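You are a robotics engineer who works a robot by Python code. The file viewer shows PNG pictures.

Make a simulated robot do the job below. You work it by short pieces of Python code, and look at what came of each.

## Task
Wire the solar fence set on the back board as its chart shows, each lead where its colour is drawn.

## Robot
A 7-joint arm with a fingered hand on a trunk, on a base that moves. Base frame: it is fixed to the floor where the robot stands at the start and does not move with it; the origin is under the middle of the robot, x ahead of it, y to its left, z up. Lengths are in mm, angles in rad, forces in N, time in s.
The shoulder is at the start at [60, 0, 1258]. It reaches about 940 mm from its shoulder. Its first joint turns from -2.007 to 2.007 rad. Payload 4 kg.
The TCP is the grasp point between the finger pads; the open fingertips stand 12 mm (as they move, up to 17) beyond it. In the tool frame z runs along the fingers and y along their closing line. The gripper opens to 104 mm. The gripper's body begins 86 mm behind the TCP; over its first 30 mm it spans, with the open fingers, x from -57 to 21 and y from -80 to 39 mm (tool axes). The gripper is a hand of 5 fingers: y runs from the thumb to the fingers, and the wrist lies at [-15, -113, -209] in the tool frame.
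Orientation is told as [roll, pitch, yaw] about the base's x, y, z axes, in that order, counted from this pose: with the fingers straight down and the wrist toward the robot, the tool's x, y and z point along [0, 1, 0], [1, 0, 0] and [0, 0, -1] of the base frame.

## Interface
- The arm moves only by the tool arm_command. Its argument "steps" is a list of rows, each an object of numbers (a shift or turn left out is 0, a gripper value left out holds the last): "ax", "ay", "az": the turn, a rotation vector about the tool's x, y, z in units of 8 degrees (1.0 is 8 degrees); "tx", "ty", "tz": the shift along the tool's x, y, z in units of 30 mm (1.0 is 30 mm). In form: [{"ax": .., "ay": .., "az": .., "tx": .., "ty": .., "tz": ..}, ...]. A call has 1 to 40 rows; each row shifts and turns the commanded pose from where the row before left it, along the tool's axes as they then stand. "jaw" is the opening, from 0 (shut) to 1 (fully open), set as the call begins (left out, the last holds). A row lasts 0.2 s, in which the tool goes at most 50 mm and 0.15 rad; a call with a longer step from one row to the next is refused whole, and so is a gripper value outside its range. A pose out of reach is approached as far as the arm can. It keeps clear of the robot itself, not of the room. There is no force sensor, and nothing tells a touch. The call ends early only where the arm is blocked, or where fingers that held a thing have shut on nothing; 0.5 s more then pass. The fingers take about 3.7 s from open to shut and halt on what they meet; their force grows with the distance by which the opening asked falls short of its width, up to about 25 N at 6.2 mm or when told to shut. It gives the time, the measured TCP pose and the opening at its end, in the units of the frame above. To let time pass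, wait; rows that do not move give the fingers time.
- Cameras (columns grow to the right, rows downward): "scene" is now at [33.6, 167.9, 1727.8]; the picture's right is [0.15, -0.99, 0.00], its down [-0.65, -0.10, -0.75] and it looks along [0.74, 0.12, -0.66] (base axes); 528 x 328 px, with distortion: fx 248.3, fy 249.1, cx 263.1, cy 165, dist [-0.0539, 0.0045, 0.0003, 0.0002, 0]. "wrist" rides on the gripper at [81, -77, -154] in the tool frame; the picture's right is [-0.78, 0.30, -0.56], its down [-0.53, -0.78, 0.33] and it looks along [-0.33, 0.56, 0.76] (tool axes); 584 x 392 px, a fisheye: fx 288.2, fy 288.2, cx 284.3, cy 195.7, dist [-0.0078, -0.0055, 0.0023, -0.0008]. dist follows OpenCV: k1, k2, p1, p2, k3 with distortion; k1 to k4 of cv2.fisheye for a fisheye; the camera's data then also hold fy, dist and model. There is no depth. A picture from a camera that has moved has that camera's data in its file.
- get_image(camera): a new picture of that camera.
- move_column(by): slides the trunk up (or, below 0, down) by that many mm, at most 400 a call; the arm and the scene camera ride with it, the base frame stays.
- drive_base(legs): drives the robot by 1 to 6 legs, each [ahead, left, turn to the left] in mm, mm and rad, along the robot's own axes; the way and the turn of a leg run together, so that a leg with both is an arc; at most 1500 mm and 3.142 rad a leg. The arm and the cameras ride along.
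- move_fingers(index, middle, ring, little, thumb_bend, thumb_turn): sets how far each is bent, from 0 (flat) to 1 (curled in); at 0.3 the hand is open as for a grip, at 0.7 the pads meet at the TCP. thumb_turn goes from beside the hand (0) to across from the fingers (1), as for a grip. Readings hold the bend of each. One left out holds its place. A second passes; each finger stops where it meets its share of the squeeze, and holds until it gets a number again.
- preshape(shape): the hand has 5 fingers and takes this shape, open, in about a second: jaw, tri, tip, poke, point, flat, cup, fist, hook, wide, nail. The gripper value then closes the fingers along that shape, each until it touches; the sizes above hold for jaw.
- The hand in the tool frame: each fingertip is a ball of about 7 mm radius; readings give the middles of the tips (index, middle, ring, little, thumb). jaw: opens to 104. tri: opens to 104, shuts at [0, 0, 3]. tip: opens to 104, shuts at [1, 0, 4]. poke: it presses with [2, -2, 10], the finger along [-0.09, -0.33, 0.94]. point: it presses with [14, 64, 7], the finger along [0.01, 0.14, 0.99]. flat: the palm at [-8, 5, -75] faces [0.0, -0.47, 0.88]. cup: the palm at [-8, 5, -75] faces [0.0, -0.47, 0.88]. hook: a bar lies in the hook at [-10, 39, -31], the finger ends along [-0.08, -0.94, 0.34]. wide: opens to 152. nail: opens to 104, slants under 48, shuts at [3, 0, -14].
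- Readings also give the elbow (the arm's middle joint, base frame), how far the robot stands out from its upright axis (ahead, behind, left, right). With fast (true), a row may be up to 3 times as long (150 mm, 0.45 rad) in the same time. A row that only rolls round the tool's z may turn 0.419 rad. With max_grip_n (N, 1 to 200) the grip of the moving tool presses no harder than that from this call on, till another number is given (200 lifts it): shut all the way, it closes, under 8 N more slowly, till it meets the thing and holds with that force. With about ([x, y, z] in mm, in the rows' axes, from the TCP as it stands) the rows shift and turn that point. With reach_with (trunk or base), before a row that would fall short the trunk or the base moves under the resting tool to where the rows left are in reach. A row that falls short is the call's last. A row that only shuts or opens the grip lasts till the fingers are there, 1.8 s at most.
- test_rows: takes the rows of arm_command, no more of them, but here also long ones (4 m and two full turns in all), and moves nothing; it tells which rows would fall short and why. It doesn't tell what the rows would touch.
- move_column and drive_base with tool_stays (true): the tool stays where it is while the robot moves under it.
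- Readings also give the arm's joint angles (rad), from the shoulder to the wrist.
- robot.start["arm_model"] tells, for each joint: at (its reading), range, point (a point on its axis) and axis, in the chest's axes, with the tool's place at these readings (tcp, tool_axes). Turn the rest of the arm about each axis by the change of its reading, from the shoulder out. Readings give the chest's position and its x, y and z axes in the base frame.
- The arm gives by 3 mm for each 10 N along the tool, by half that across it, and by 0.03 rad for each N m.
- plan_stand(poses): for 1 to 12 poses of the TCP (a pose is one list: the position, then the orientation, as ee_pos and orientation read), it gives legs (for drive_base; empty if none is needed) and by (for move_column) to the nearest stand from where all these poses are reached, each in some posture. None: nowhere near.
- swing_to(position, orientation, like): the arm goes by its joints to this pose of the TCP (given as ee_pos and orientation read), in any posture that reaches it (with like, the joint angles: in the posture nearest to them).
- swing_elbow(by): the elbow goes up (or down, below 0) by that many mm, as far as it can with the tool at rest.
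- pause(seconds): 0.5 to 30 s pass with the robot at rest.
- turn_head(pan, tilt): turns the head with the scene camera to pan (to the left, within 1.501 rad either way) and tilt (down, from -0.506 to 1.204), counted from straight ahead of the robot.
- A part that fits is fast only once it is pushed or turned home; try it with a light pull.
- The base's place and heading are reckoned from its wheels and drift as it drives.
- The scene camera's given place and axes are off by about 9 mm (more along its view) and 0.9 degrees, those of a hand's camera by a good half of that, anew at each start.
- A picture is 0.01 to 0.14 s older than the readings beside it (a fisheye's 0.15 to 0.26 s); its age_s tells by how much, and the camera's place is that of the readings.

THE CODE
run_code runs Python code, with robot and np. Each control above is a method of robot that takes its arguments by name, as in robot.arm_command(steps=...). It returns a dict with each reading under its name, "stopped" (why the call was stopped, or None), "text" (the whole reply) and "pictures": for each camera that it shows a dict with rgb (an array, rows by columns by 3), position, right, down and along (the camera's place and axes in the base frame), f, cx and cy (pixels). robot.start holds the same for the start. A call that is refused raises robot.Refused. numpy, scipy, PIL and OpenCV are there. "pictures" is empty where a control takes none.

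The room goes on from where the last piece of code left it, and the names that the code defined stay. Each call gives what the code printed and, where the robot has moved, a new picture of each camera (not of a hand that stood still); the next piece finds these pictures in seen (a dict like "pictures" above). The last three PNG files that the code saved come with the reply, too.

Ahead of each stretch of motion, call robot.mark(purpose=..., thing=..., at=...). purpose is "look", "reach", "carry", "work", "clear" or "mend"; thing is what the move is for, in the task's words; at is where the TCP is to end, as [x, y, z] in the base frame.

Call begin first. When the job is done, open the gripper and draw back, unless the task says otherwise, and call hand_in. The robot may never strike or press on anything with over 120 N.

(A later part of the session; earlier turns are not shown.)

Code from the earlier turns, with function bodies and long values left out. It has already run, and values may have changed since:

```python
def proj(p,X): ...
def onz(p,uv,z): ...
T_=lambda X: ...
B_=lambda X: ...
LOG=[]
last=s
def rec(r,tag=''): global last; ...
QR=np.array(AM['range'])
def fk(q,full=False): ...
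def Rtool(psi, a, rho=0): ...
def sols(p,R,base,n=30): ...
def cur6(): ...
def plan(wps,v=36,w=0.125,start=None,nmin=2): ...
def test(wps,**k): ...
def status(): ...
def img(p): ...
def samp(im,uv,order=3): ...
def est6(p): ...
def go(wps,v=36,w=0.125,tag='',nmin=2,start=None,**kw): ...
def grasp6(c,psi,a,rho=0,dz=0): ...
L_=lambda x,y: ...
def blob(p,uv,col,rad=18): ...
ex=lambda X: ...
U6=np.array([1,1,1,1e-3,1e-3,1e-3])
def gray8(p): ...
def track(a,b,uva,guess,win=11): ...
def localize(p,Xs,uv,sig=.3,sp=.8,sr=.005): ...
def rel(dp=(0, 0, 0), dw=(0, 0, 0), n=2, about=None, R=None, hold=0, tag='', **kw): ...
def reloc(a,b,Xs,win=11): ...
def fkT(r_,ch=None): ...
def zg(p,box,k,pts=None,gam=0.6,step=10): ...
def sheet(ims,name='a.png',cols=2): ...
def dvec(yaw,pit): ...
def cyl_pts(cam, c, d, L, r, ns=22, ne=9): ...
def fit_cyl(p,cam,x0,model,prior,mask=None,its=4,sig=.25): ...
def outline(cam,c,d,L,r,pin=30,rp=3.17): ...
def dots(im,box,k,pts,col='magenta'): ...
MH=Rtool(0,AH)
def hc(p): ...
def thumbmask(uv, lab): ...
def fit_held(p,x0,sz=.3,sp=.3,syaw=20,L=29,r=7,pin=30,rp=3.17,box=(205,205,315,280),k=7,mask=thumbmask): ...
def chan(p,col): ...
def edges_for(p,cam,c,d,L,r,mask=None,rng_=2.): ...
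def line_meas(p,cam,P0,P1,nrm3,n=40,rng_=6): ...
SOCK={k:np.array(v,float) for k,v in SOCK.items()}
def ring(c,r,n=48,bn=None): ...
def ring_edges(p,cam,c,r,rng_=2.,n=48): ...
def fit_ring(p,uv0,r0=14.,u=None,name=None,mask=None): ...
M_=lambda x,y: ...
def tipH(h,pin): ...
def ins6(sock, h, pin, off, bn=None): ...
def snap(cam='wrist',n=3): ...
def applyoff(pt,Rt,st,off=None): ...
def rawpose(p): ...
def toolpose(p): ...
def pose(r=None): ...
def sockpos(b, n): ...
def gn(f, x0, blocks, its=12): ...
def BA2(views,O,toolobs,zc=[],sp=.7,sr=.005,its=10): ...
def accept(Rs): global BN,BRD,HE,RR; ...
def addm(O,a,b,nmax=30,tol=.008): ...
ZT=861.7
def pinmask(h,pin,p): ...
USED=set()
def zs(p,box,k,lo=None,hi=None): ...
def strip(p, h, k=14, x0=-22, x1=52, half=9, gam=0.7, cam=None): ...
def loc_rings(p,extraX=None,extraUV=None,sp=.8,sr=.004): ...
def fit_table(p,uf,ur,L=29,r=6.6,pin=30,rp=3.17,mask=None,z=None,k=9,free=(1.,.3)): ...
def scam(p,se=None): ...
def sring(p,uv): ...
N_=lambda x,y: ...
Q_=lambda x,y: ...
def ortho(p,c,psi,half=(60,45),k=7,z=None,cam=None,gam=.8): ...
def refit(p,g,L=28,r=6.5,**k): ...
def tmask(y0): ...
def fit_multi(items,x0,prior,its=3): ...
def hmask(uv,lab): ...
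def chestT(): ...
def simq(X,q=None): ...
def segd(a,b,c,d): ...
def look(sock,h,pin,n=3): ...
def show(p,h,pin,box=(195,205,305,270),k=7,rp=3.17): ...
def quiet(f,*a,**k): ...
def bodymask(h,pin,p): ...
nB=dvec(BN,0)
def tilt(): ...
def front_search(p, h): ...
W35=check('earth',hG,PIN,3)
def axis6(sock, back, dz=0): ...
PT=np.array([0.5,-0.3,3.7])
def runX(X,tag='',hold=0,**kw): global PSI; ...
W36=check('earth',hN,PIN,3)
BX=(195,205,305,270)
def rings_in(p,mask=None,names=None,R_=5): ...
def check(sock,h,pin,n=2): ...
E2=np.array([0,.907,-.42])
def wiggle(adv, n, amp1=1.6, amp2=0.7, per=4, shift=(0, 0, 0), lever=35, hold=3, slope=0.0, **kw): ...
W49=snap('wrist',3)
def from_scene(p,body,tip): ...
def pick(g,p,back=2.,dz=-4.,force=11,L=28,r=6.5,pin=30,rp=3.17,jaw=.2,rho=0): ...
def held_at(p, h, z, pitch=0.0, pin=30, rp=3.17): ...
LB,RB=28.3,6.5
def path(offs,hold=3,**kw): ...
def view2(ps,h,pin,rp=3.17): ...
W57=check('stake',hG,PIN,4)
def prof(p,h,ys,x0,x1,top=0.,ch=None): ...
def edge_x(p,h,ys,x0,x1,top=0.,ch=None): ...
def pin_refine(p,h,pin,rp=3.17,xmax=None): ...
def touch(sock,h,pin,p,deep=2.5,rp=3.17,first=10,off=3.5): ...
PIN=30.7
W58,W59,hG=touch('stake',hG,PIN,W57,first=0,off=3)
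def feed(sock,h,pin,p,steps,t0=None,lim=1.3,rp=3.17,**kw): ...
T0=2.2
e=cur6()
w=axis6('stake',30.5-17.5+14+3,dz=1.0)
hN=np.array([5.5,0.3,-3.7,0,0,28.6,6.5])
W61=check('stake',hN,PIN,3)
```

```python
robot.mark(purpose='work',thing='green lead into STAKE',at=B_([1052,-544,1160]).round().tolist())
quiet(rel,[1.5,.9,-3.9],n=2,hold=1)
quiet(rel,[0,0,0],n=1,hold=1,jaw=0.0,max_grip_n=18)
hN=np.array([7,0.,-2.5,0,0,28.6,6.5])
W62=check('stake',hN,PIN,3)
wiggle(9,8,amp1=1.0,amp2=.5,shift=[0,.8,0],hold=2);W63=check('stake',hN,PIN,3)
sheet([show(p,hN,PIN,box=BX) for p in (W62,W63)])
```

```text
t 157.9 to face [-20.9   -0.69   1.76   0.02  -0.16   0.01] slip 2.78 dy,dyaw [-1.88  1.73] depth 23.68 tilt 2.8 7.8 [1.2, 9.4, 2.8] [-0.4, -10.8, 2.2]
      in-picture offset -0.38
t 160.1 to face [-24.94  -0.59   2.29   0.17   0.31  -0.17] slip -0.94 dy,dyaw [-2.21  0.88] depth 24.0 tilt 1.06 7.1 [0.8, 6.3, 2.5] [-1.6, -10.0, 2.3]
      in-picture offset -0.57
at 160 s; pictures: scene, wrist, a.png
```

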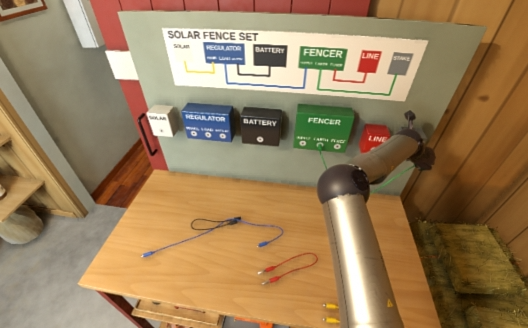

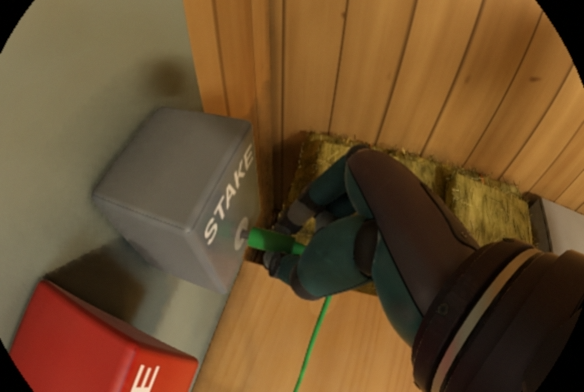

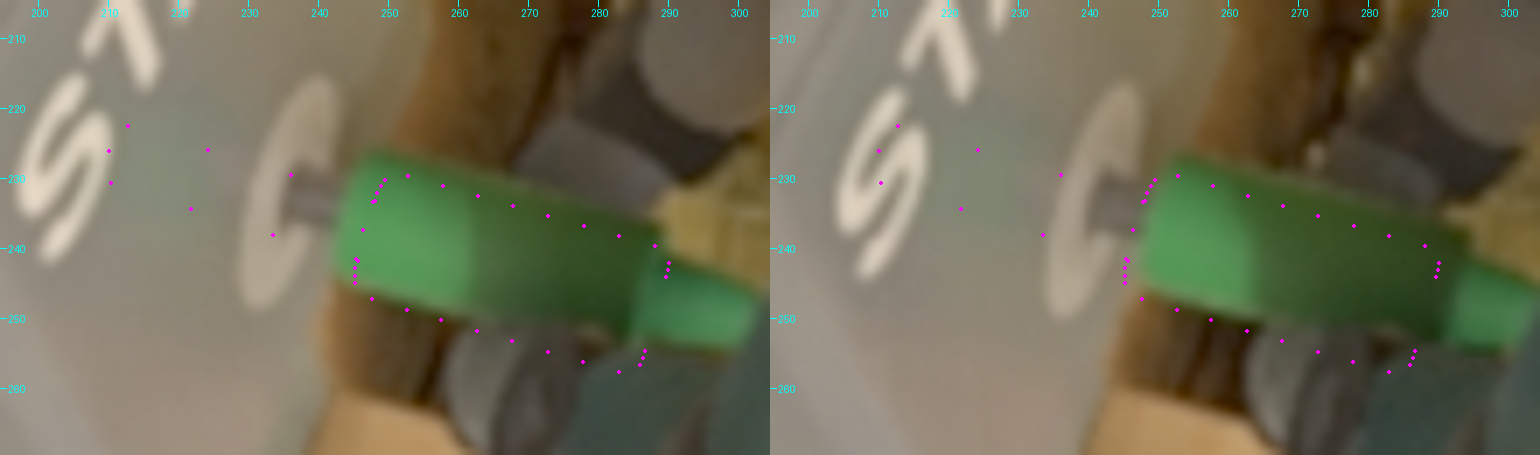

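```python
robot.mark(purpose='mend',thing='green lead in STAKE',at=B_([1045,-544,1161]).round().tolist())
quiet(rel,-nB*5.5+[0,0,2.4],n=2,hold=3,jaw=0.18)
hN=np.array([7,-.5,-4.3,0,0,28.6,6.5])
W64=check('stake',hN,PIN,3)
quiet(rel,[0,W64['tf'][1],W64['tf'][2]*.8],n=1,hold=2,jaw=0.0,max_grip_n=16)
W65=check('stake',hN,PIN,3)
sheet([show(p,hN,PIN,box=BX) for p in (W64,W65)])
```

```text
t 161.7 to face [-24.32  -1.03   0.19  -0.29  -0.13  -0.24] slip -0.84 dy,dyaw [-1.4   0.69] depth 23.48 tilt 2.3 18.2 [0.9, 13.3, 3.1] [-1.9, -14.5, 2.6]
      in-picture offset -0.27
t 162.9 to face [-25.27  -0.05   2.49  -0.1    0.2   -0.29] slip -1.13 dy,dyaw [-1.64  0.57] depth 24.14 tilt 2.11 6.5 [8.1, 8.7, 3.3] [1.3, -12.3, 3.9]
      in-picture offset -0.44
at 163 s; pictures: scene, wrist, a.png
```

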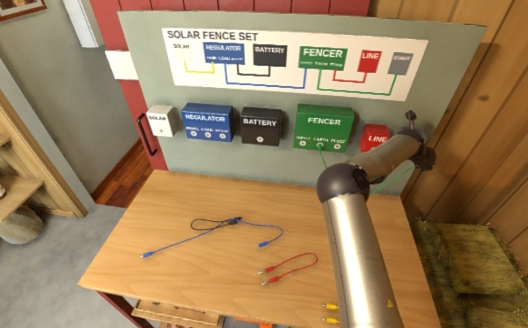

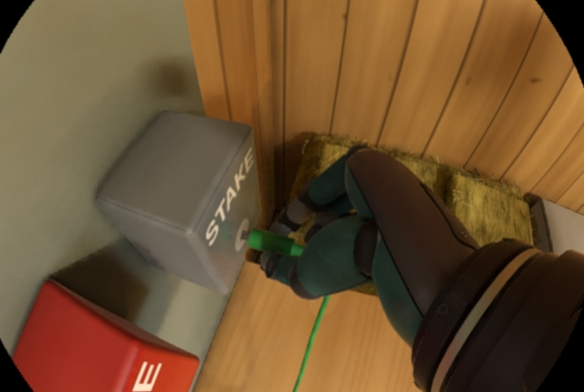

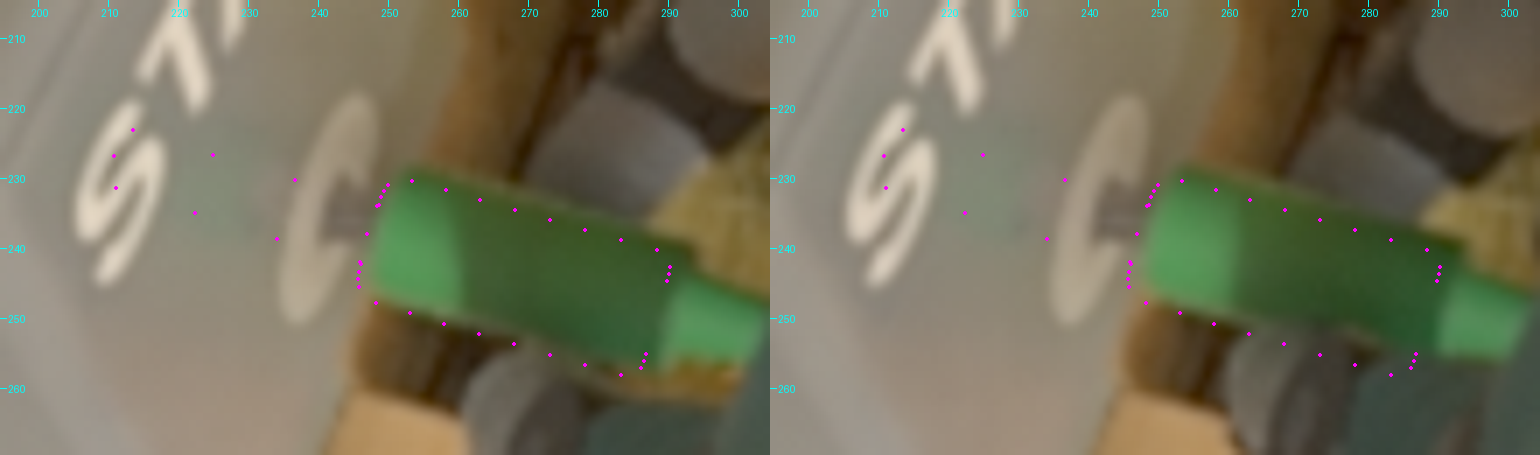

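```python
rec(robot.pause(seconds=.5));W66=check('stake',hN,PIN,3)
sheet([show(p,hN,PIN,box=BX) for p in (W65,W66)])
for t_,r_ in LOG[-16:]: print(r_['t'],T_(r_['chest position']).round(1),(T_(r_['chest axes'][2])*1000)[:2],pose(r_)[0].round(1),fk(r_['joint angles'])[0].round(1),r_['finger_gap'])
for p in (W59,W61,W62,W63,W64,W65,W66): print(p['read']['t'],est6(p).round(1),(p['d']/U6).round(1),list(p['rings']))
```

```text
t 163.7 to face [-24.54  -0.05   1.47   0.09   0.05  -0.22] slip -0.5 dy,dyaw [-0.96  1.48] depth 24.04 tilt 2.33 4.4 [3.3, 8.5, 3.7] [-0.8, -11.9, 2.5]
      in-picture offset -0.23
138.4 [ 260.7 -265.7 1257. ] [1.583 0.38 ] [1025.6 -541.8 1162.4] [ 765.  -261.7  -93.6] 6.2
139.9 [ 260.7 -265.6 1257. ] [1.5   0.436] [1025.2 -541.6 1164.8] [ 764.5 -262.2  -90.9] 5.7
141.0 [ 262.5 -264.9 1257.5] [2.304 0.376] [1021.7 -541.5 1166. ] [ 760.9 -261.2  -90.1] 5.9
142.5 [ 262.3 -265.  1257.5] [2.109 0.266] [1020.7 -543.  1162.6] [ 759.  -264.1  -93.2] 7.8
144.2 [ 262.3 -264.9 1257.5] [2.165 0.349] [1028.2 -541.7 1163.6] [ 766.7 -262.2  -91.7] 7.8
146.8 [ 260.7 -265.3 1257.9] [1.666 0.324] [1034.8 -542.7 1164.8] [ 772.7 -263.9  -91.2] 6.1
149.0 [ 260.3 -265.2 1257.9] [1.278 0.465] [1041.1 -542.9 1165.2] [ 780.6 -263.2  -90.8] 6.8
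151.5 [ 261.3 -265.1 1258. ] [1.917 0.517] [1054.1 -541.1 1171.8] [ 792.3 -261.9  -84.6] 4.3
152.8 [ 261.  -264.6 1258.6] [2.248 0.293] [1052.1 -541.7 1166.8] [ 791.4 -260.9  -88.9] 23.7
154.3 [ 261.1 -264.5 1258.6] [2.304 0.376] [1041.8 -544.7 1162. ] [ 779.5 -264.8  -94.9] 23.7
155.3 [ 261.1 -264.5 1258.6] [2.304 0.376] [1041.8 -543.5 1157.1] [ 781.3 -263.8  -98.4] 23.7
157.9 [ 262.5 -265.4 1258.5] [2.803 0.401] [1042.1 -542.8 1156. ] [ 780.4 -263.5  -98.8] 7.8
160.1 [ 259.6 -265.4 1257.8] [1.057 0.494] [1047.4 -543.2 1155.5] [ 786.1 -263.5 -101.8] 7.1
161.7 [ 261.7 -266.  1257. ] [2.304 0.376] [1045.6 -541.7 1158.6] [ 783.8 -262.3  -95.7] 18.2
162.9 [ 261.4 -266.2 1256.9] [2.109 0.266] [1043.8 -543.9 1157.2] [ 782.4 -263.7  -98.9] 6.5
163.7 [ 261.7 -266.3 1257. ] [2.331 0.237] [1045.5 -542.8 1159.2] [ 783.9 -263.1  -95.9] 4.4
144.2 [1028.7 -542.2 1164.5    6.4   36.3   -0.1] [ 0.7 -0.6  0.3 -5.1 -1.3 -0.4] ['line', 'stake']
154.3 [1042.5 -544.4 1162.7   -0.5   36.1   -0.1] [-0.1  0.3  1.1  0.1  0.5  0.6] ['stake']
157.9 [1042.8 -542.9 1157.6   -0.4   36.2   -0. ] [-0.2 -0.2  1.1 -0.   0.4 -1.1] ['stake']
160.1 [1046.8 -543.  1157.1   -0.6   35.7    0.2] [ 0.1 -0.   1.3 -0.  -1.7  0.2] ['stake']
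161.7 [1046.2 -542.  1161.    -0.1   36.1    0.2] [ 0.8 -0.9  2.  -0.1 -1.6  2. ] ['stake']
162.9 [1047.2 -543.  1158.7   -0.3   35.8    0.3] [ 3.3  1.2  0.8  0.  -1.3  5.2] ['stake']
163.7 [1046.4 -543.  1159.7   -0.5   35.9    0.2] [ 0.2  0.1  0.8 -0.  -0.1  0. ] ['stake']
at 164 s; pictures: scene, wrist, a.png
```

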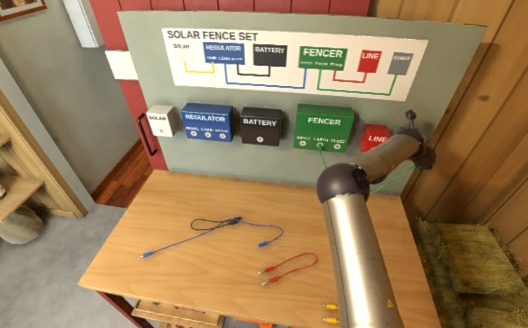

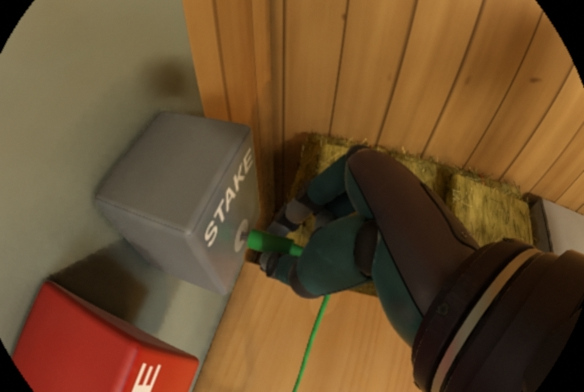

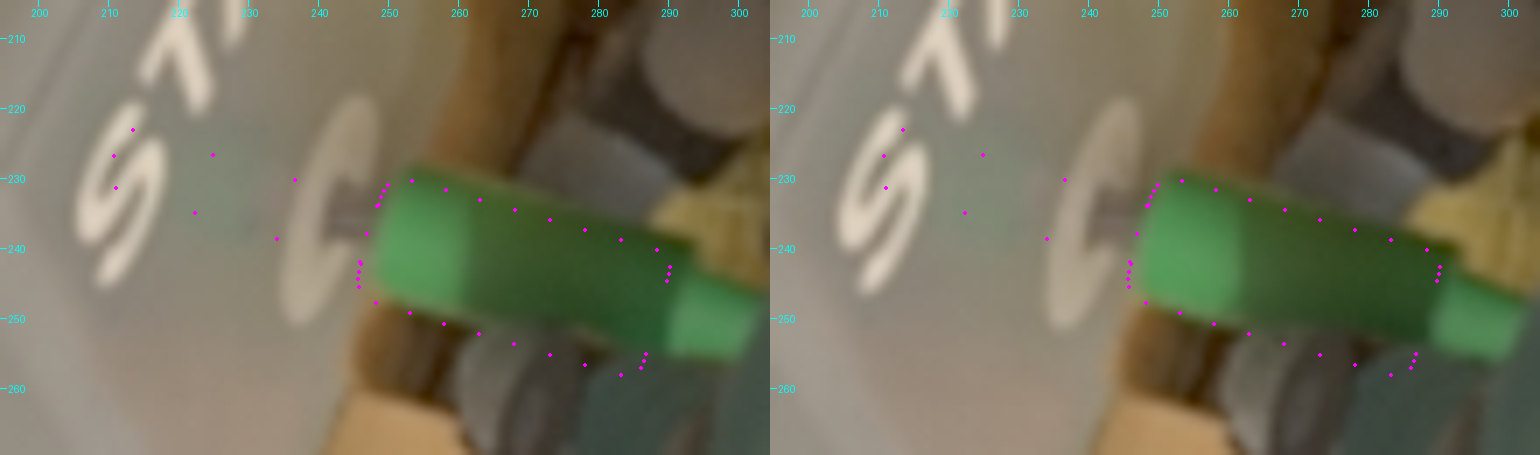

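```python
robot.mark(purpose='work',thing='green lead into STAKE',at=B_([1052,-544,1160]).round().tolist())
wiggle(10,10,amp1=1.6,amp2=.8,shift=[0,1.0,0],slope=-1.5,hold=2);W67=check('stake',hN,PIN,3)
sheet([show(p,hN,PIN,box=BX) for p in (W66,W67)])
```

```text
t 166.4 to face [-31.09  -0.02   2.18   0.36   0.33  -0.1 ] slip -1.38 dy,dyaw [-1.5   0.55] depth 29.7 tilt 1.08 4.6 [3.3, 8.5, 3.7] [0.0, -12.4, 3.1]
      in-picture offset -0.48
at 166 s; pictures: scene, wrist, a.png
```

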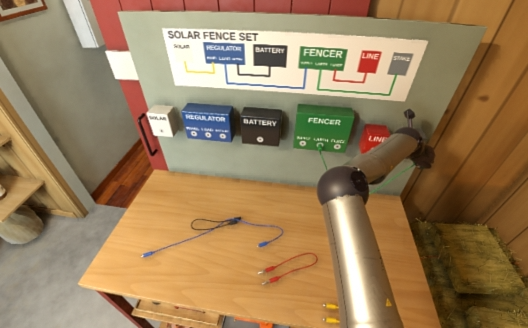

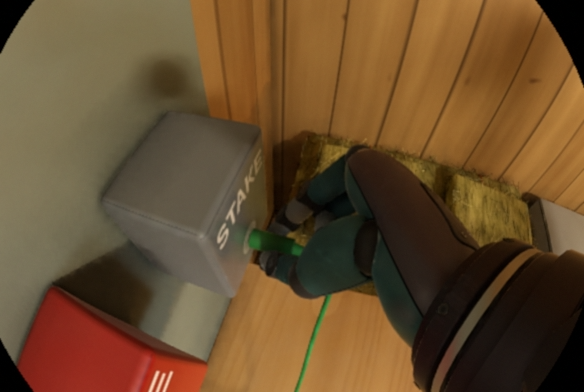

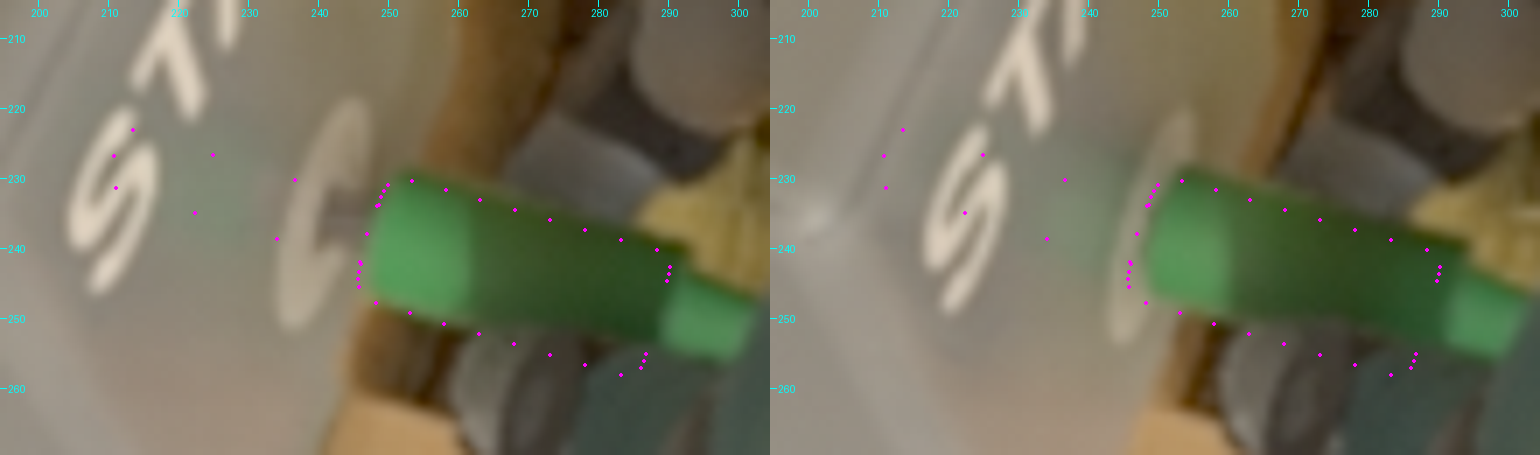

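```python
def home(sock,h,pin,adv=5,side=0.,slope=-1.,t0=2.25,rp=3.17,force=20):
    wiggle(adv,5,amp1=1.0,amp2=.5,shift=[0,side,0],slope=slope,hold=2,max_grip_n=force);a=check(sock,h,pin,3)
    back=(t0-tilt())*3.2+2.2
    quiet(rel,-nB*back+[0,-side,-slope],n=3,hold=3);b=check(sock,h,pin,3)
    bx=(230,215,285,260);sheet([show(p,h,pin,box=BX,rp=rp) for p in (a,b)]+[zs(p,bx,14) for p in(a,b)]);return a,b
W68,W69=home('stake',hN,PIN,side=1.,t0=2.3)
```

```text
t 167.9 to face [-34.46  -1.18   3.08   0.28   0.31  -0.22] slip -3.71 dy,dyaw [-0.43 13.72] depth 30.75 tilt 0.56 5.2 [0.7, 9.3, 4.3] [-0.5, -9.9, 1.9]
      in-picture offset 2.17
t 170.1 to face [-32.18  -1.47   2.53  -0.11   0.11  -0.2 ] slip -0.96 dy,dyaw [-2.74  0.33] depth 31.22 tilt 2.83 5.3 [0.8, 9.8, 4.6] [2.0, -11.2, 3.0]
      in-picture offset -0.11
at 170 s; pictures: scene, wrist, a.png
```

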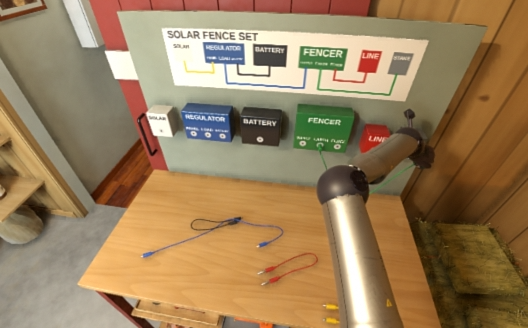

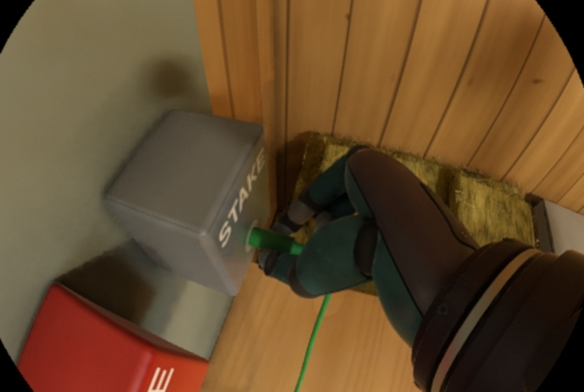

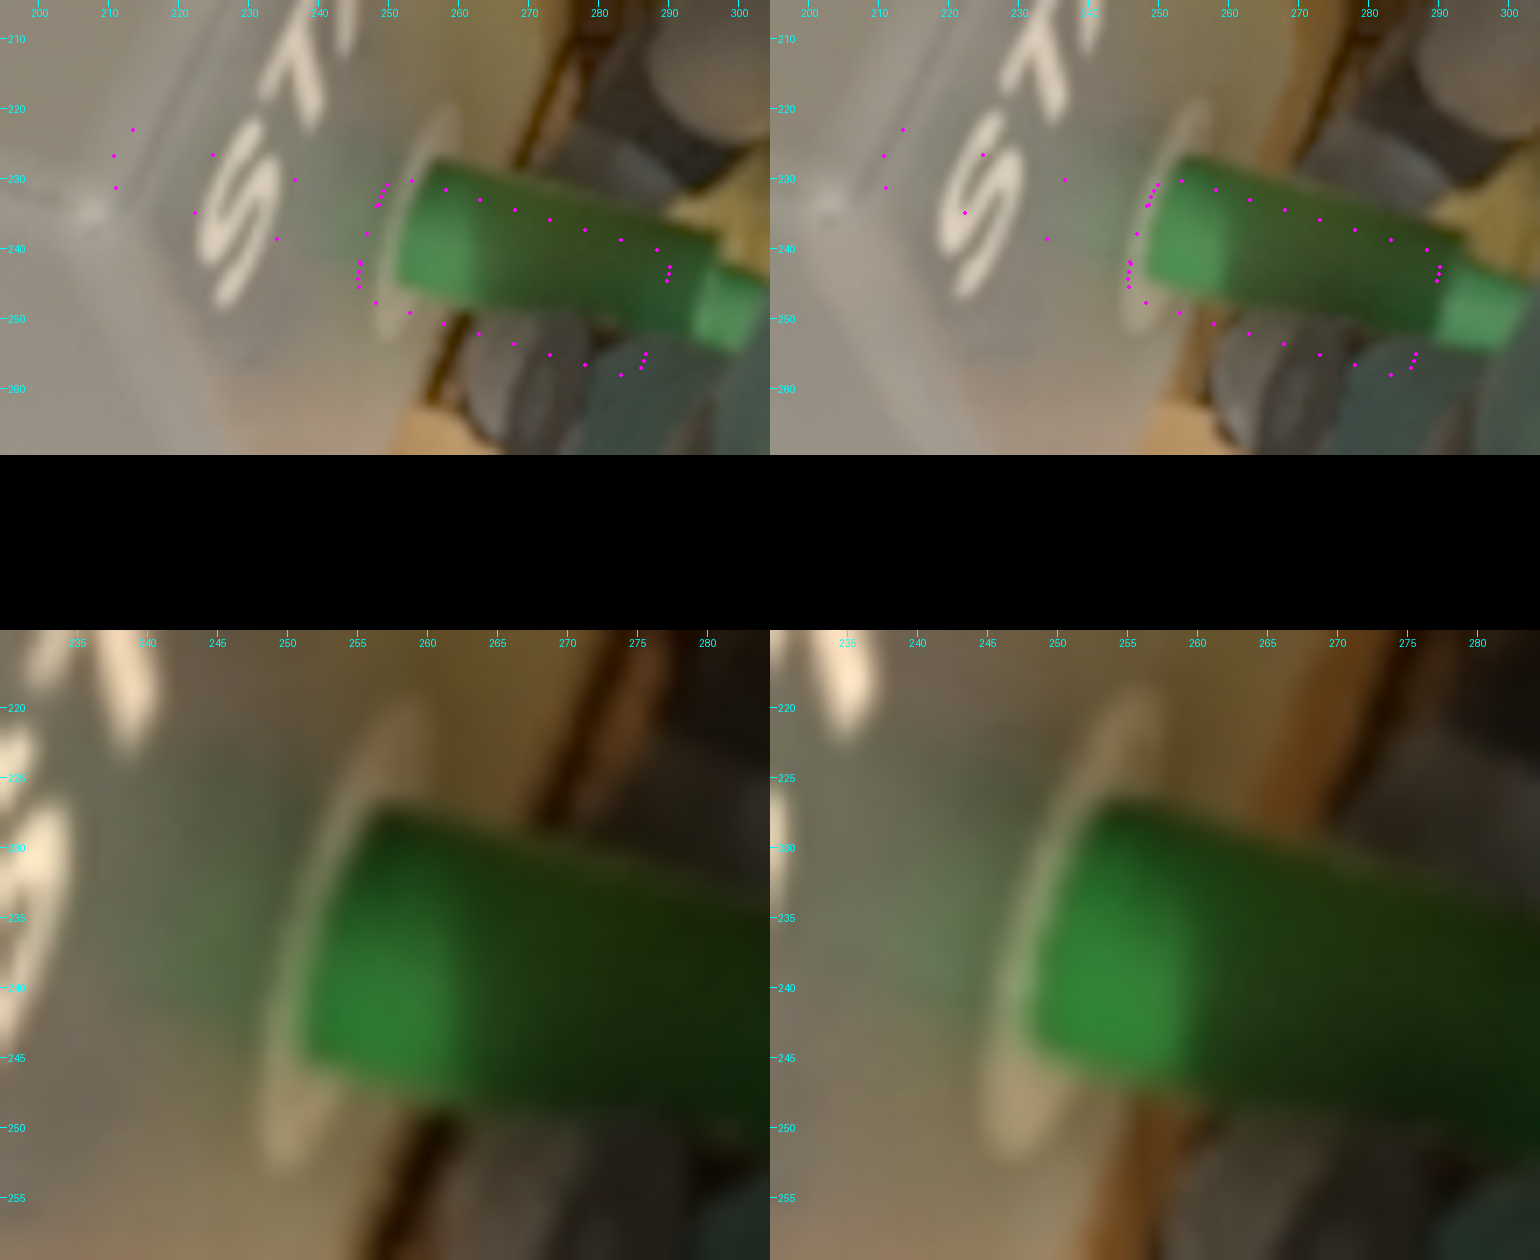

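```python
import inspect
status()
```

```text
t 170.1 pose [1053.7 -541.4 1158.1   -0.3   36.     0.2] gap 5.3 q [-0.202, 1.241, -1.145, 0.983, 0.737, 0.595, 1.306] elbow [ 645. -204. 1371.] chest [ 262. -266. 1259.]
at 170 s; pictures: none, as the robot has not moved
```

```python
c0=cur6()
robot.mark(purpose='clear',thing='green lead plug in STAKE',at=B_(c0[:3]+[-14,0,32]).round().tolist())
rel(nB*1.0,n=1,hold=4,jaw=0.24);print(last['fingertips'],tilt())
p=snap('wrist',2);sheet([zs(p,(150,130,420,330),4)])
```

```text
t 172.4 pose [1052.7 -540.2 1159.6   -0.3   36.     0.1] gap 27.4 q [-0.201, 1.241, -1.148, 0.977, 0.735, 0.6, 1.309] elbow [ 645. -206. 1369.] chest [ 262. -266. 1259.]
[[0.3, 19.4, 4.4], [-9.5, -4.3, -47.5], [-24.7, -7.5, -54.8], [-36.0, -7.7, -62.3], [-0.1, -21.4, 3.9]] 2.3040725188967657
at 172 s; pictures: scene, wrist
```

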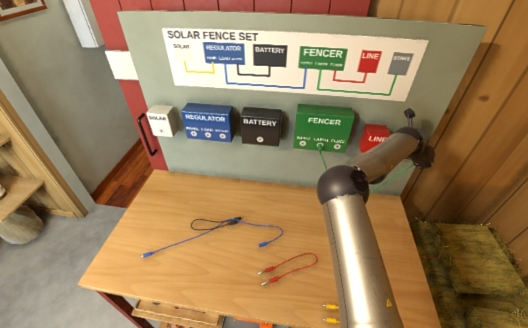

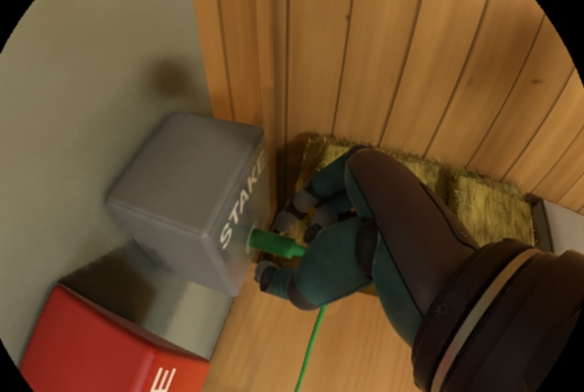

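```python
USED.add('stake')
S=snap('scene',3)
sheet([zs(S,(240,235,350,328),9)],'a.png')
```

```text
at 172 s; pictures: a.png
```

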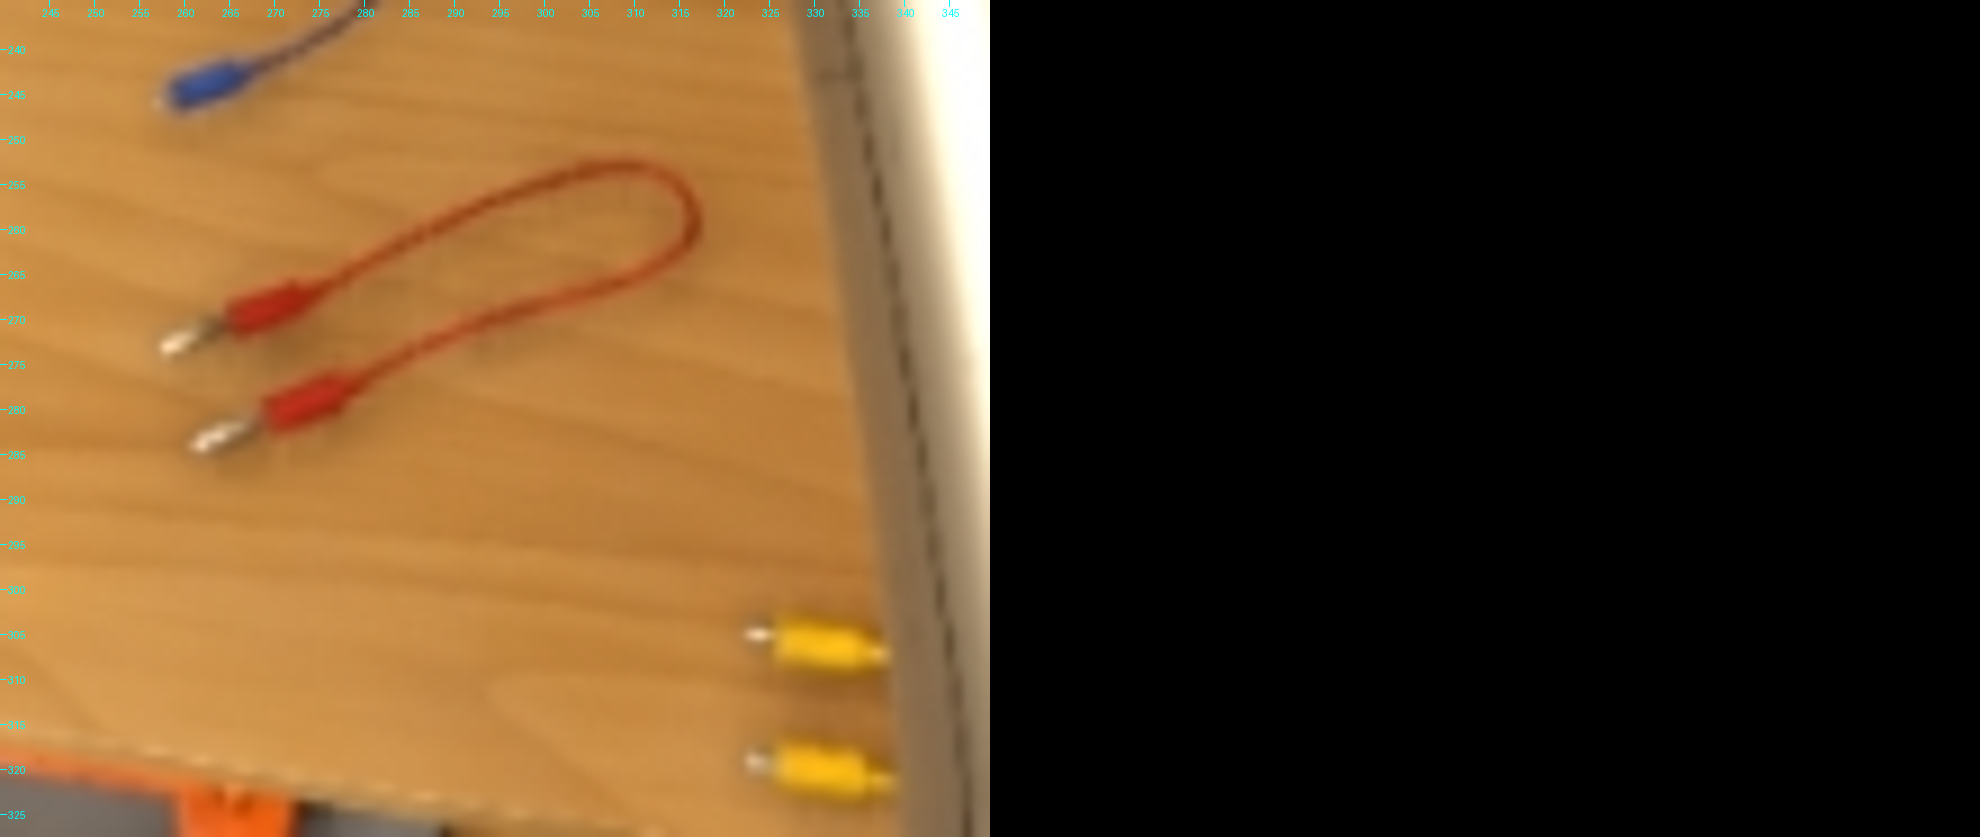

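```python
c=scam(S)
pts=np.array([(275.5,266.5),(282,263),(290,258.5),(298,255),(305,253),(310,252.8),(314,254),(316.5,257),(317,260),(315,263),(310,265.8),(302,268),(294,270.3),(286,273.8),(279.5,277.2)])
P=np.array([onz(c,q,ZT+2) for q in pts]);print(np.linalg.norm(np.diff(P,axis=0),axis=1).sum());print(P.round())
r1=from_scene(S,(269.2,269),(257.5,273.3));r2=from_scene(S,(273.2,279.4),(261,284));print(r1,r2)
print([ (j['range']) for j in robot.start['arm_model']['joints']] if 'joints' in robot.start['arm_model'] else robot.start['arm_model'])
```

```text
341.9781985456726
[[ 721.  -94.  864.]
 [ 738. -116.  864.]
 [ 759. -143.  864.]
 [ 778. -172.  864.]
 [ 789. -198.  864.]
 [ 793. -216.  864.]
 [ 790. -231.  864.]
 [ 779. -240.  864.]
 [ 767. -242.  864.]
 [ 755. -235.  864.]
 [ 741. -217.  864.]
 [ 729. -188.  864.]
 [ 717. -160.  864.]
 [ 700. -133.  864.]
 [ 684. -112.  864.]]
[706.281 -72.709 868.7   119.146   0.   ] [671.411 -91.033 868.7   118.965   0.   ]
{'at': [-0.70843, -0.09791, -0.93427, 1.2699, 0.07295, 1.30149, -0.24696], 'range': [[-1.95477, 1.95477], [-0.31416, 2.70526], [-2.56563, 2.56563], [0.03491, 2.6529], [-2.86234, 2.86234], [-2.00713, 2.00713], [-3.00197, 3.00197]], 'point': [[59.2, -0.4, -99.8], [59.2, -0.4, 0.2], [51.3, -7.2, 104.6], [33.0, -22.8, 348.5], [134.5, -49.1, 387.7], [350.3, -105.0, 471.3], [392.4, -104.9, 415.4]], 'axis': [[0.0007, 0.0004, -1.0], [-0.6507, 0.7594, -0.0002], [-0.0749, -0.0639, 0.9951], [0.221, 0.9721, 0.0791], [0.9065, -0.2347, 0.3509], [0.1942, 0.9699, 0.1469], [0.6025, 0.0002, -0.7981]], 'slides': [False, False, False, False, False, False, False], 'tcp': [463.9, -90.0, 262.1], 'tool_axes': [[-0.0009, 1.0, -0.0004], [1.0, 0.0009, 0.0009], [0.0009, -0.0004, -1.0]]}
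at 172 s; pictures: none, as the robot has not moved
```

```python
cp,cR=chestT();print(cp,cR.round(3))
def reach6(x,base=None,n=12,q=None):
    cp,cR=chestT()
    if base is not None: cp=np.array(base,float)
    out=sols(cR.T@(x[:3]-cp),cR.T@Rtool(*x[3:]),np.zeros(3),n)
    if not out: return None
    m=[np.minimum(o-QR[:,0],QR[:,1]-o).min() for o in out];o=out[int(np.argmax(m))]
    return round(max(m),2),o.round(2)
for u in (930,960,990):
  for v in (-380,-250):
    for psi in (80,100,120):
        print(u,v,psi,reach6(grasp6([u,v,866],psi,36)))
print(reach6(grasp6(r1[:3],r1[3],36)))
```

```text
[ 263.335 -275.396 1258.7  ] [[ 1.     0.007  0.002]
 [-0.007  1.     0.   ]
 [-0.002 -0.     1.   ]]
930 -380 80 (np.float64(1.21), array([ 0.3 ,  1.38, -0.2 ,  1.24, -1.31, -0.78,  1.64]))
930 -380 100 (np.float64(0.9), array([ 0.71,  1.55,  0.54,  0.94,  0.53,  0.7 , -1.08]))
930 -380 120 (np.float64(0.42), array([ 0.28,  1.75, -0.75,  0.46, -1.43, -1.43,  1.92]))
930 -250 80 (np.float64(1.24), array([ 0.38,  1.34,  0.29,  1.41, -1.1 , -0.41,  1.16]))
930 -250 100 (np.float64(1.14), array([ 0.61,  1.51,  0.64,  1.17,  0.58,  0.4 , -1.1 ]))
930 -250 120 (np.float64(0.8), array([ 0.49,  1.59,  0.58,  0.83,  0.38,  0.85, -1.06]))
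960 -380 80 (np.float64(1.08), array([ 0.25,  1.43, -0.28,  1.11, -1.32, -0.8 ,  1.77]))
960 -380 100 (np.float64(0.73), array([ 0.21,  1.61, -0.58,  0.76, -1.39, -1.16,  1.93]))
960 -380 120 None
960 -250 80 (np.float64(1.25), array([ 0.46,  1.41,  0.44,  1.29, -1.3 , -0.27,  1.24]))
960 -250 100 (np.float64(0.99), array([ 0.01,  1.48, -0.41,  1.03, -1.36, -0.96,  1.82]))
960 -250 120 (np.float64(0.58), array([ 0.04,  1.68, -0.66,  0.62, -1.41, -1.27,  1.94]))
990 -380 80 (np.float64(0.93), array([ 0.2 ,  1.5 , -0.37,  0.97, -1.32, -0.82,  1.92]))
990 -380 100 (np.float64(0.5), array([ 0.23,  1.71, -0.69,  0.53, -1.34, -1.16,  2.08]))
990 -380 120 None
990 -250 80 (np.float64(1.12), array([ 0.59,  1.58,  0.79,  1.15,  0.44,  0.05, -0.8 ]))
990 -250 100 (np.float64(0.82), array([-0.  ,  1.56, -0.5 ,  0.86, -1.34, -0.98,  1.96]))
990 -250 120 (np.float64(0.22), array([ 0.12,  1.82, -0.85,  0.25, -1.3 , -1.27,  2.15]))
(np.float64(0.8), array([ 0.67,  1.54,  0.8 ,  1.86, -0.71, -0.08, -0.15]))
at 172 s; pictures: none, as the robot has not moved
```

```python
COL='r';g=r1.copy();c0=cur6()
hv=grasp6(g[:3]+12*dvec(g[3]+90,0),g[3],36,dz=42)
wps=[c0+[-14,0,32,0,0,0],c0+[-90,20,45,5,0,0],np.r_[800,-290,1090,65,36,0],hv+[5,-15,45,-6,0,0],hv]
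t=test(wps);X=plan(wps);print(len(X),simq(X))
if 'would fall short' not in t['text']:
    robot.mark(purpose='reach',thing='red lead, first plug',at=B_(g[:3]).round().tolist())
    go(wps,hold=3,jaw=.2)
    W=snap();g,im=refit(W,g,mask=tmask(257));im.save('a.png')
```

```text
23 rows: every row is in reach
fingertips at the last pose, as now bent (base frame): [[628.0, 347.0, 908.0], [650.0, 309.0, 944.0], [665.0, 298.0, 941.0], [676.0, 291.0, 941.0], [610.0, 311.0, 909.0]]
24 (array([ 0.69 ,  1.414,  0.82 ,  1.963, -0.723, -0.087, -0.063]), array([ 322.513, -276.296, 1258.764]), array([ 587.876, -497.996, 1312.961]), array([ 664.094, -253.915, 1073.934]))
t 177.7 pose [698.1 -81.3 913.4 118.8  35.9  -0.1] gap 21.7 q [0.682, 1.4, 0.806, 1.965, -0.82, -0.101, 0.047] elbow [ 585. -488. 1316.] chest [ 260. -265. 1257.]
   err [ 0.75 -0.65  0.   -0.31 -0.13 -0.11] tilt 1.55
plug [706.42 -71.6  131.67  28.04   6.53] from [706.3 -72.7 119.1] rms 0.38 16
at 178 s; pictures: scene, wrist, a.png
```

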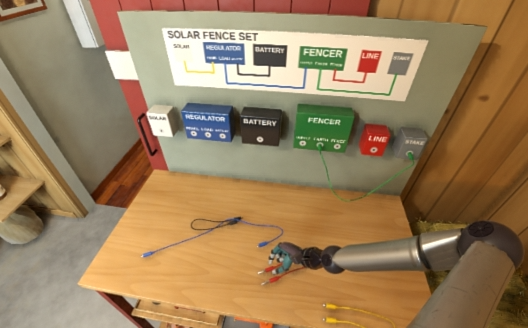

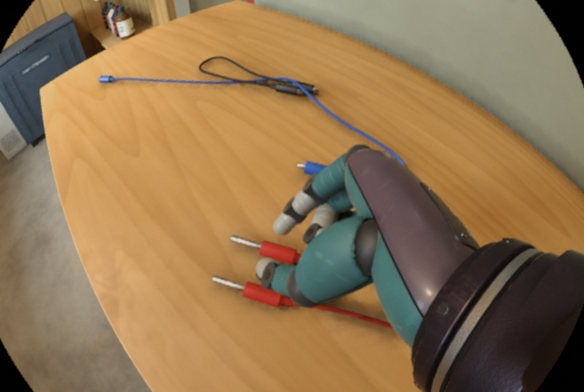

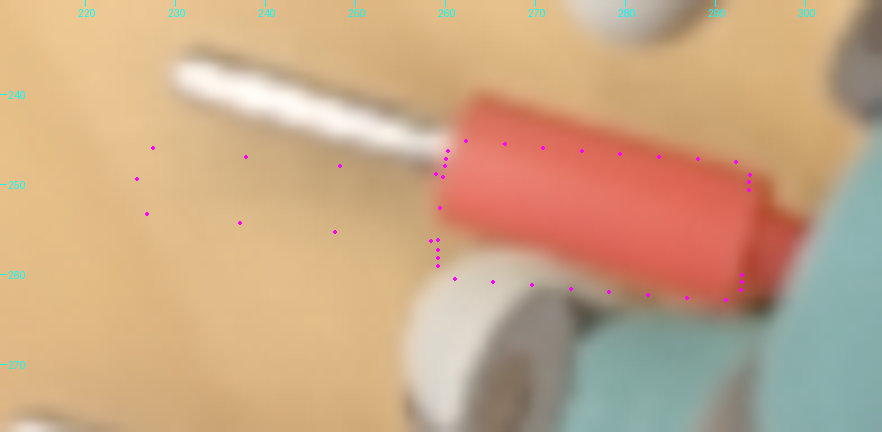

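```python
g,im=fit_table(W,(261.5,246.8),(294.5,256),L=28.3,r=6.5,mask=tmask(256));g,im=refit(W,g,mask=tmask(256))
g2,im2=fit_table(W,(245,289),(279,299),L=28.3,r=6.5)
print(PT,LB,RB,PIN,hG)
sheet([im,im2])
```

```text
plug [708.63 -70.77 118.49  29.2    6.62] from [708.9 -70.4 119.5] rms 0.08 39
plug [708.62 -70.77 118.47  29.2    6.62] from [708.6 -70.8 118.5] rms 0.08 39
plug [673.66 -89.63 117.39  29.3    6.21] from [673.7 -89.2 120.1] rms 0.39 60
[ 0.5 -0.3  3.7] 28.3 6.5 30.7 [ 3.038 -1.097 -7.299 -6.719 -0.399 28.6    6.57 ]
at 178 s; pictures: a.png
```

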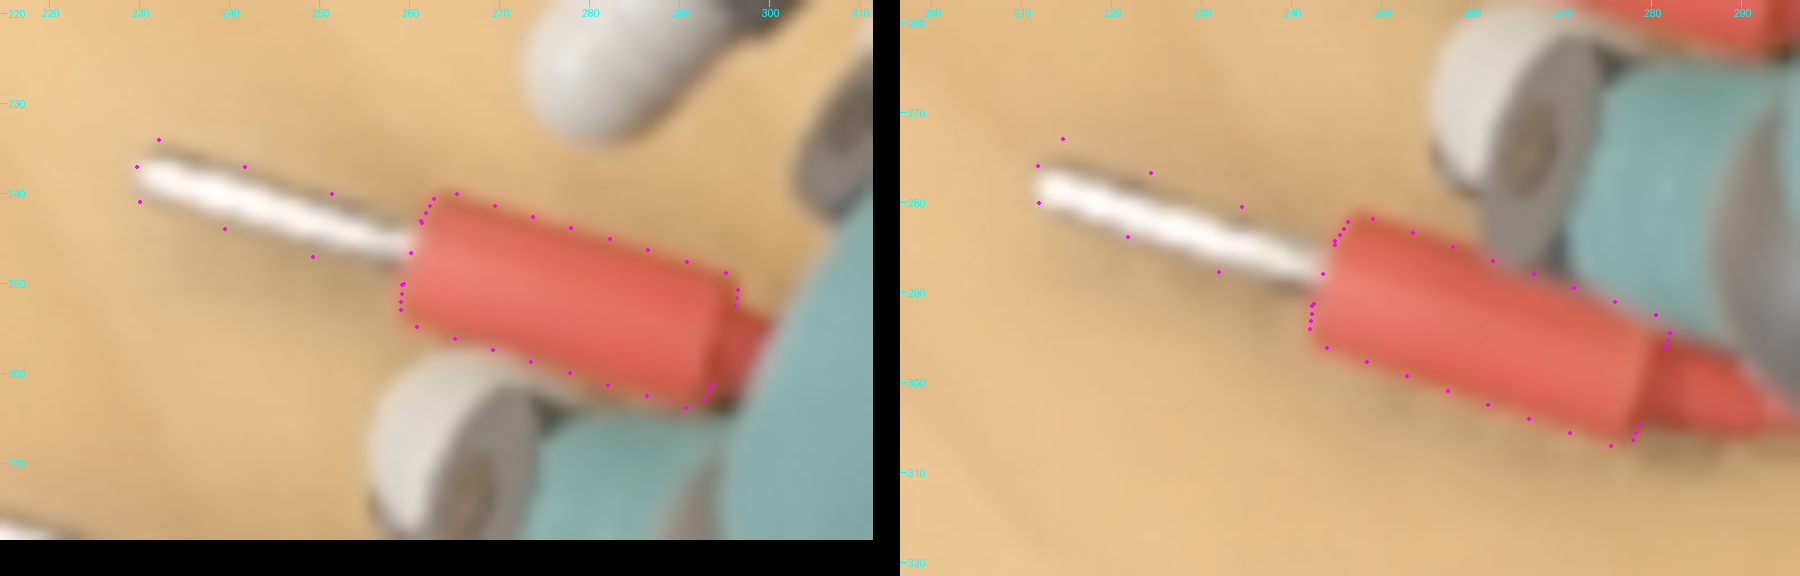

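```python
LB,RB=29.0,6.6
Wa,Wb,h,im=pick(g,W,back=2,dz=-4,force=11,L=LB,r=RB,jaw=.2)
sheet([zg(Wa,(205,205,315,280),7),im])
```

```text
t 180.1 pose [713.2 -75.2 871.1 119.   36.7  -0.3] gap 20.5 q [0.672, 1.553, 0.812, 1.836, -0.874, -0.066, 0.007] elbow [ 590. -490. 1262.] chest [ 260. -266. 1257.]
   err [ 2.14 -0.5   3.9   0.49  0.67 -0.34] tilt 0.72
t 181.1 pose [713.6 -74.4 870.8 118.7  36.6  -0.3] gap 17.6 q [0.663, 1.55, 0.806, 1.836, -0.867, -0.075, 0.01] elbow [ 594. -487. 1265.] chest [ 260. -265. 1258.]
[[1.2, 15.4, 3.0], [3.1, -15.4, 3.4]] [[0.8, 12.1, 2.8], [3.5, -11.8, 2.4]] tilt 1.0816495573819858
z 870.7775187830107 871.0598136553778 870.6144909108139
held [ 5.21 -0.29 -2.32 -0.12 -0.02 29.05  6.54] rms 0.34 39 tip [49.71 -0.38 -2.34]
at 181 s; pictures: scene, wrist, a.png
```

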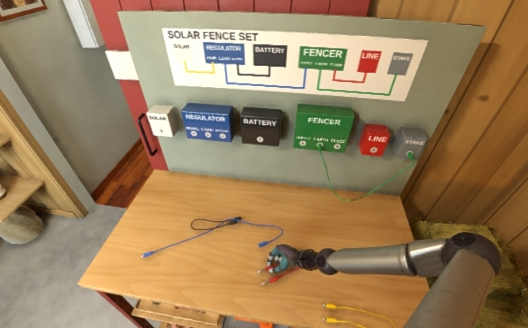

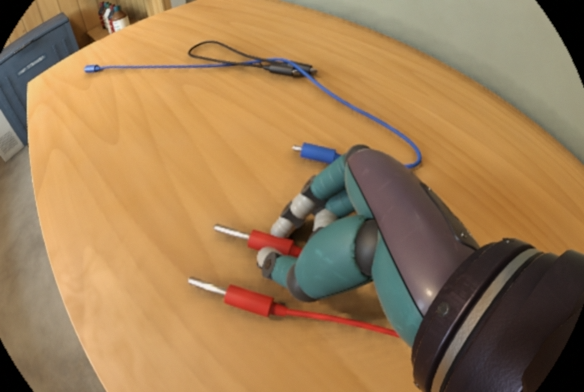

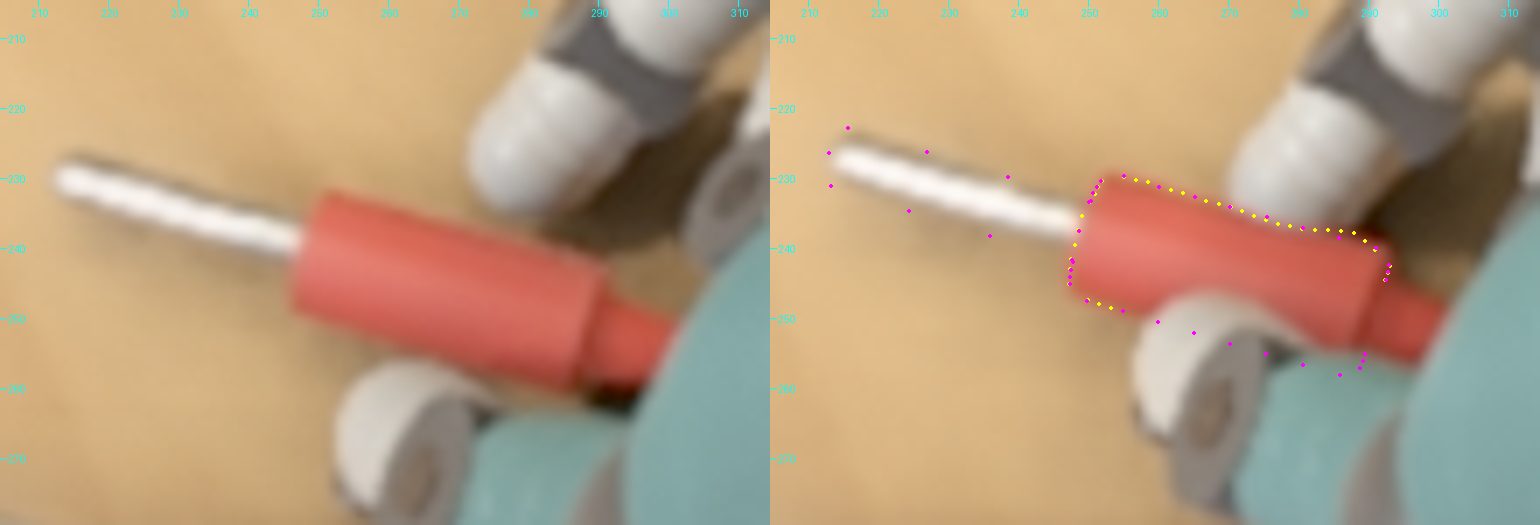

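```python
c0=cur6();hT=h.copy()
hR,_=held_at(Wb,h,-7.3,-0.4,30,3.17)
e=ins6(SOCK['line'],hR,PIN,25);print(e)
wps=[c0+[0,0,22,0,0,0],np.r_[770,-100,1060,95,36,0],np.r_[930,-140,1225,55,36,0],np.r_[1008,-220,1240,28,36,0],np.r_[1014,-340,1228,10,36,0],np.r_[1008,-402,1195,2,36,0],e]
t=test(wps,v=28);X=plan(wps,v=28);print(len(X),simq(X))
print(max((x[:3]+Rtool(*x[3:])@MH.T@tipH(hR,PIN))[0] for x in X))
if 'would fall short' not in t['text']:
    robot.mark(purpose='carry',thing='red lead, first plug, to LINE',at=B_(ins6(SOCK['line'],hR,PIN,-PIN)[:3]).round().tolist())
    go(wps,v=28,hold=3)
    p=look('line',hR,PIN);h1,im=fit_held(p,hR,L=LB,r=RB,mask=hmask,sz=.05,sp=.05);sheet([im,show(p,h1,PIN)])
```

```text
held [ 6.19 -2.56 -7.3  -0.38 -0.4  29.74  6.7 ] rms 0.35 39 tip [50.69 -2.85 -7.61]
[ 998.034 -410.115 1164.136   -0.031   36.401    0.   ]
30 rows: every row is in reach
fingertips at the last pose, as now bent (base frame): [[1059.0, 213.0, 1158.0], [1014.0, 202.0, 1202.0], [998.0, 194.0, 1198.0], [987.0, 187.0, 1195.0], [1046.0, 234.0, 1160.0]]
31 (array([-0.552,  1.054, -1.063,  1.352,  0.346,  0.486,  1.632]), array([ 320.346, -275.709, 1257.735]), array([ 580.579, -118.059, 1430.732]), array([ 862.019, -296.601, 1323.793]))
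1065.2622402005995
t 187.8 pose [ 996.  -407.1 1159.7   -0.3   36.    -0.7] gap 12.9 q [-0.567, 1.066, -1.077, 1.363, 0.351, 0.485, 1.637] elbow [ 583. -103. 1428.] chest [ 260. -265. 1258.]
   err [-2.01  2.98 -4.44 -0.31 -0.36 -0.69] tilt 1.97
fence uv [106.22 372.39] v,z,r [-277.6  1155.84   12.34] rms 0.08 48
line uv [185.42 211.49] v,z,r [-414.24 1155.32   12.51] rms 0.14 48
d [ 0.66  0.21  0.08  1.53 -3.89  3.12]
to face [25.32 -3.29  3.85  0.11  0.19  0.5 ] [0.6, 11.6, 3.5] [3.0, -12.1, 2.9]
held [ 6.61 -1.21 -7.3  -6.09 -0.4  29.12  6.65] rms 0.17 40 tip [50.86 -5.93 -7.61]
at 188 s; pictures: scene, wrist, a.png
```

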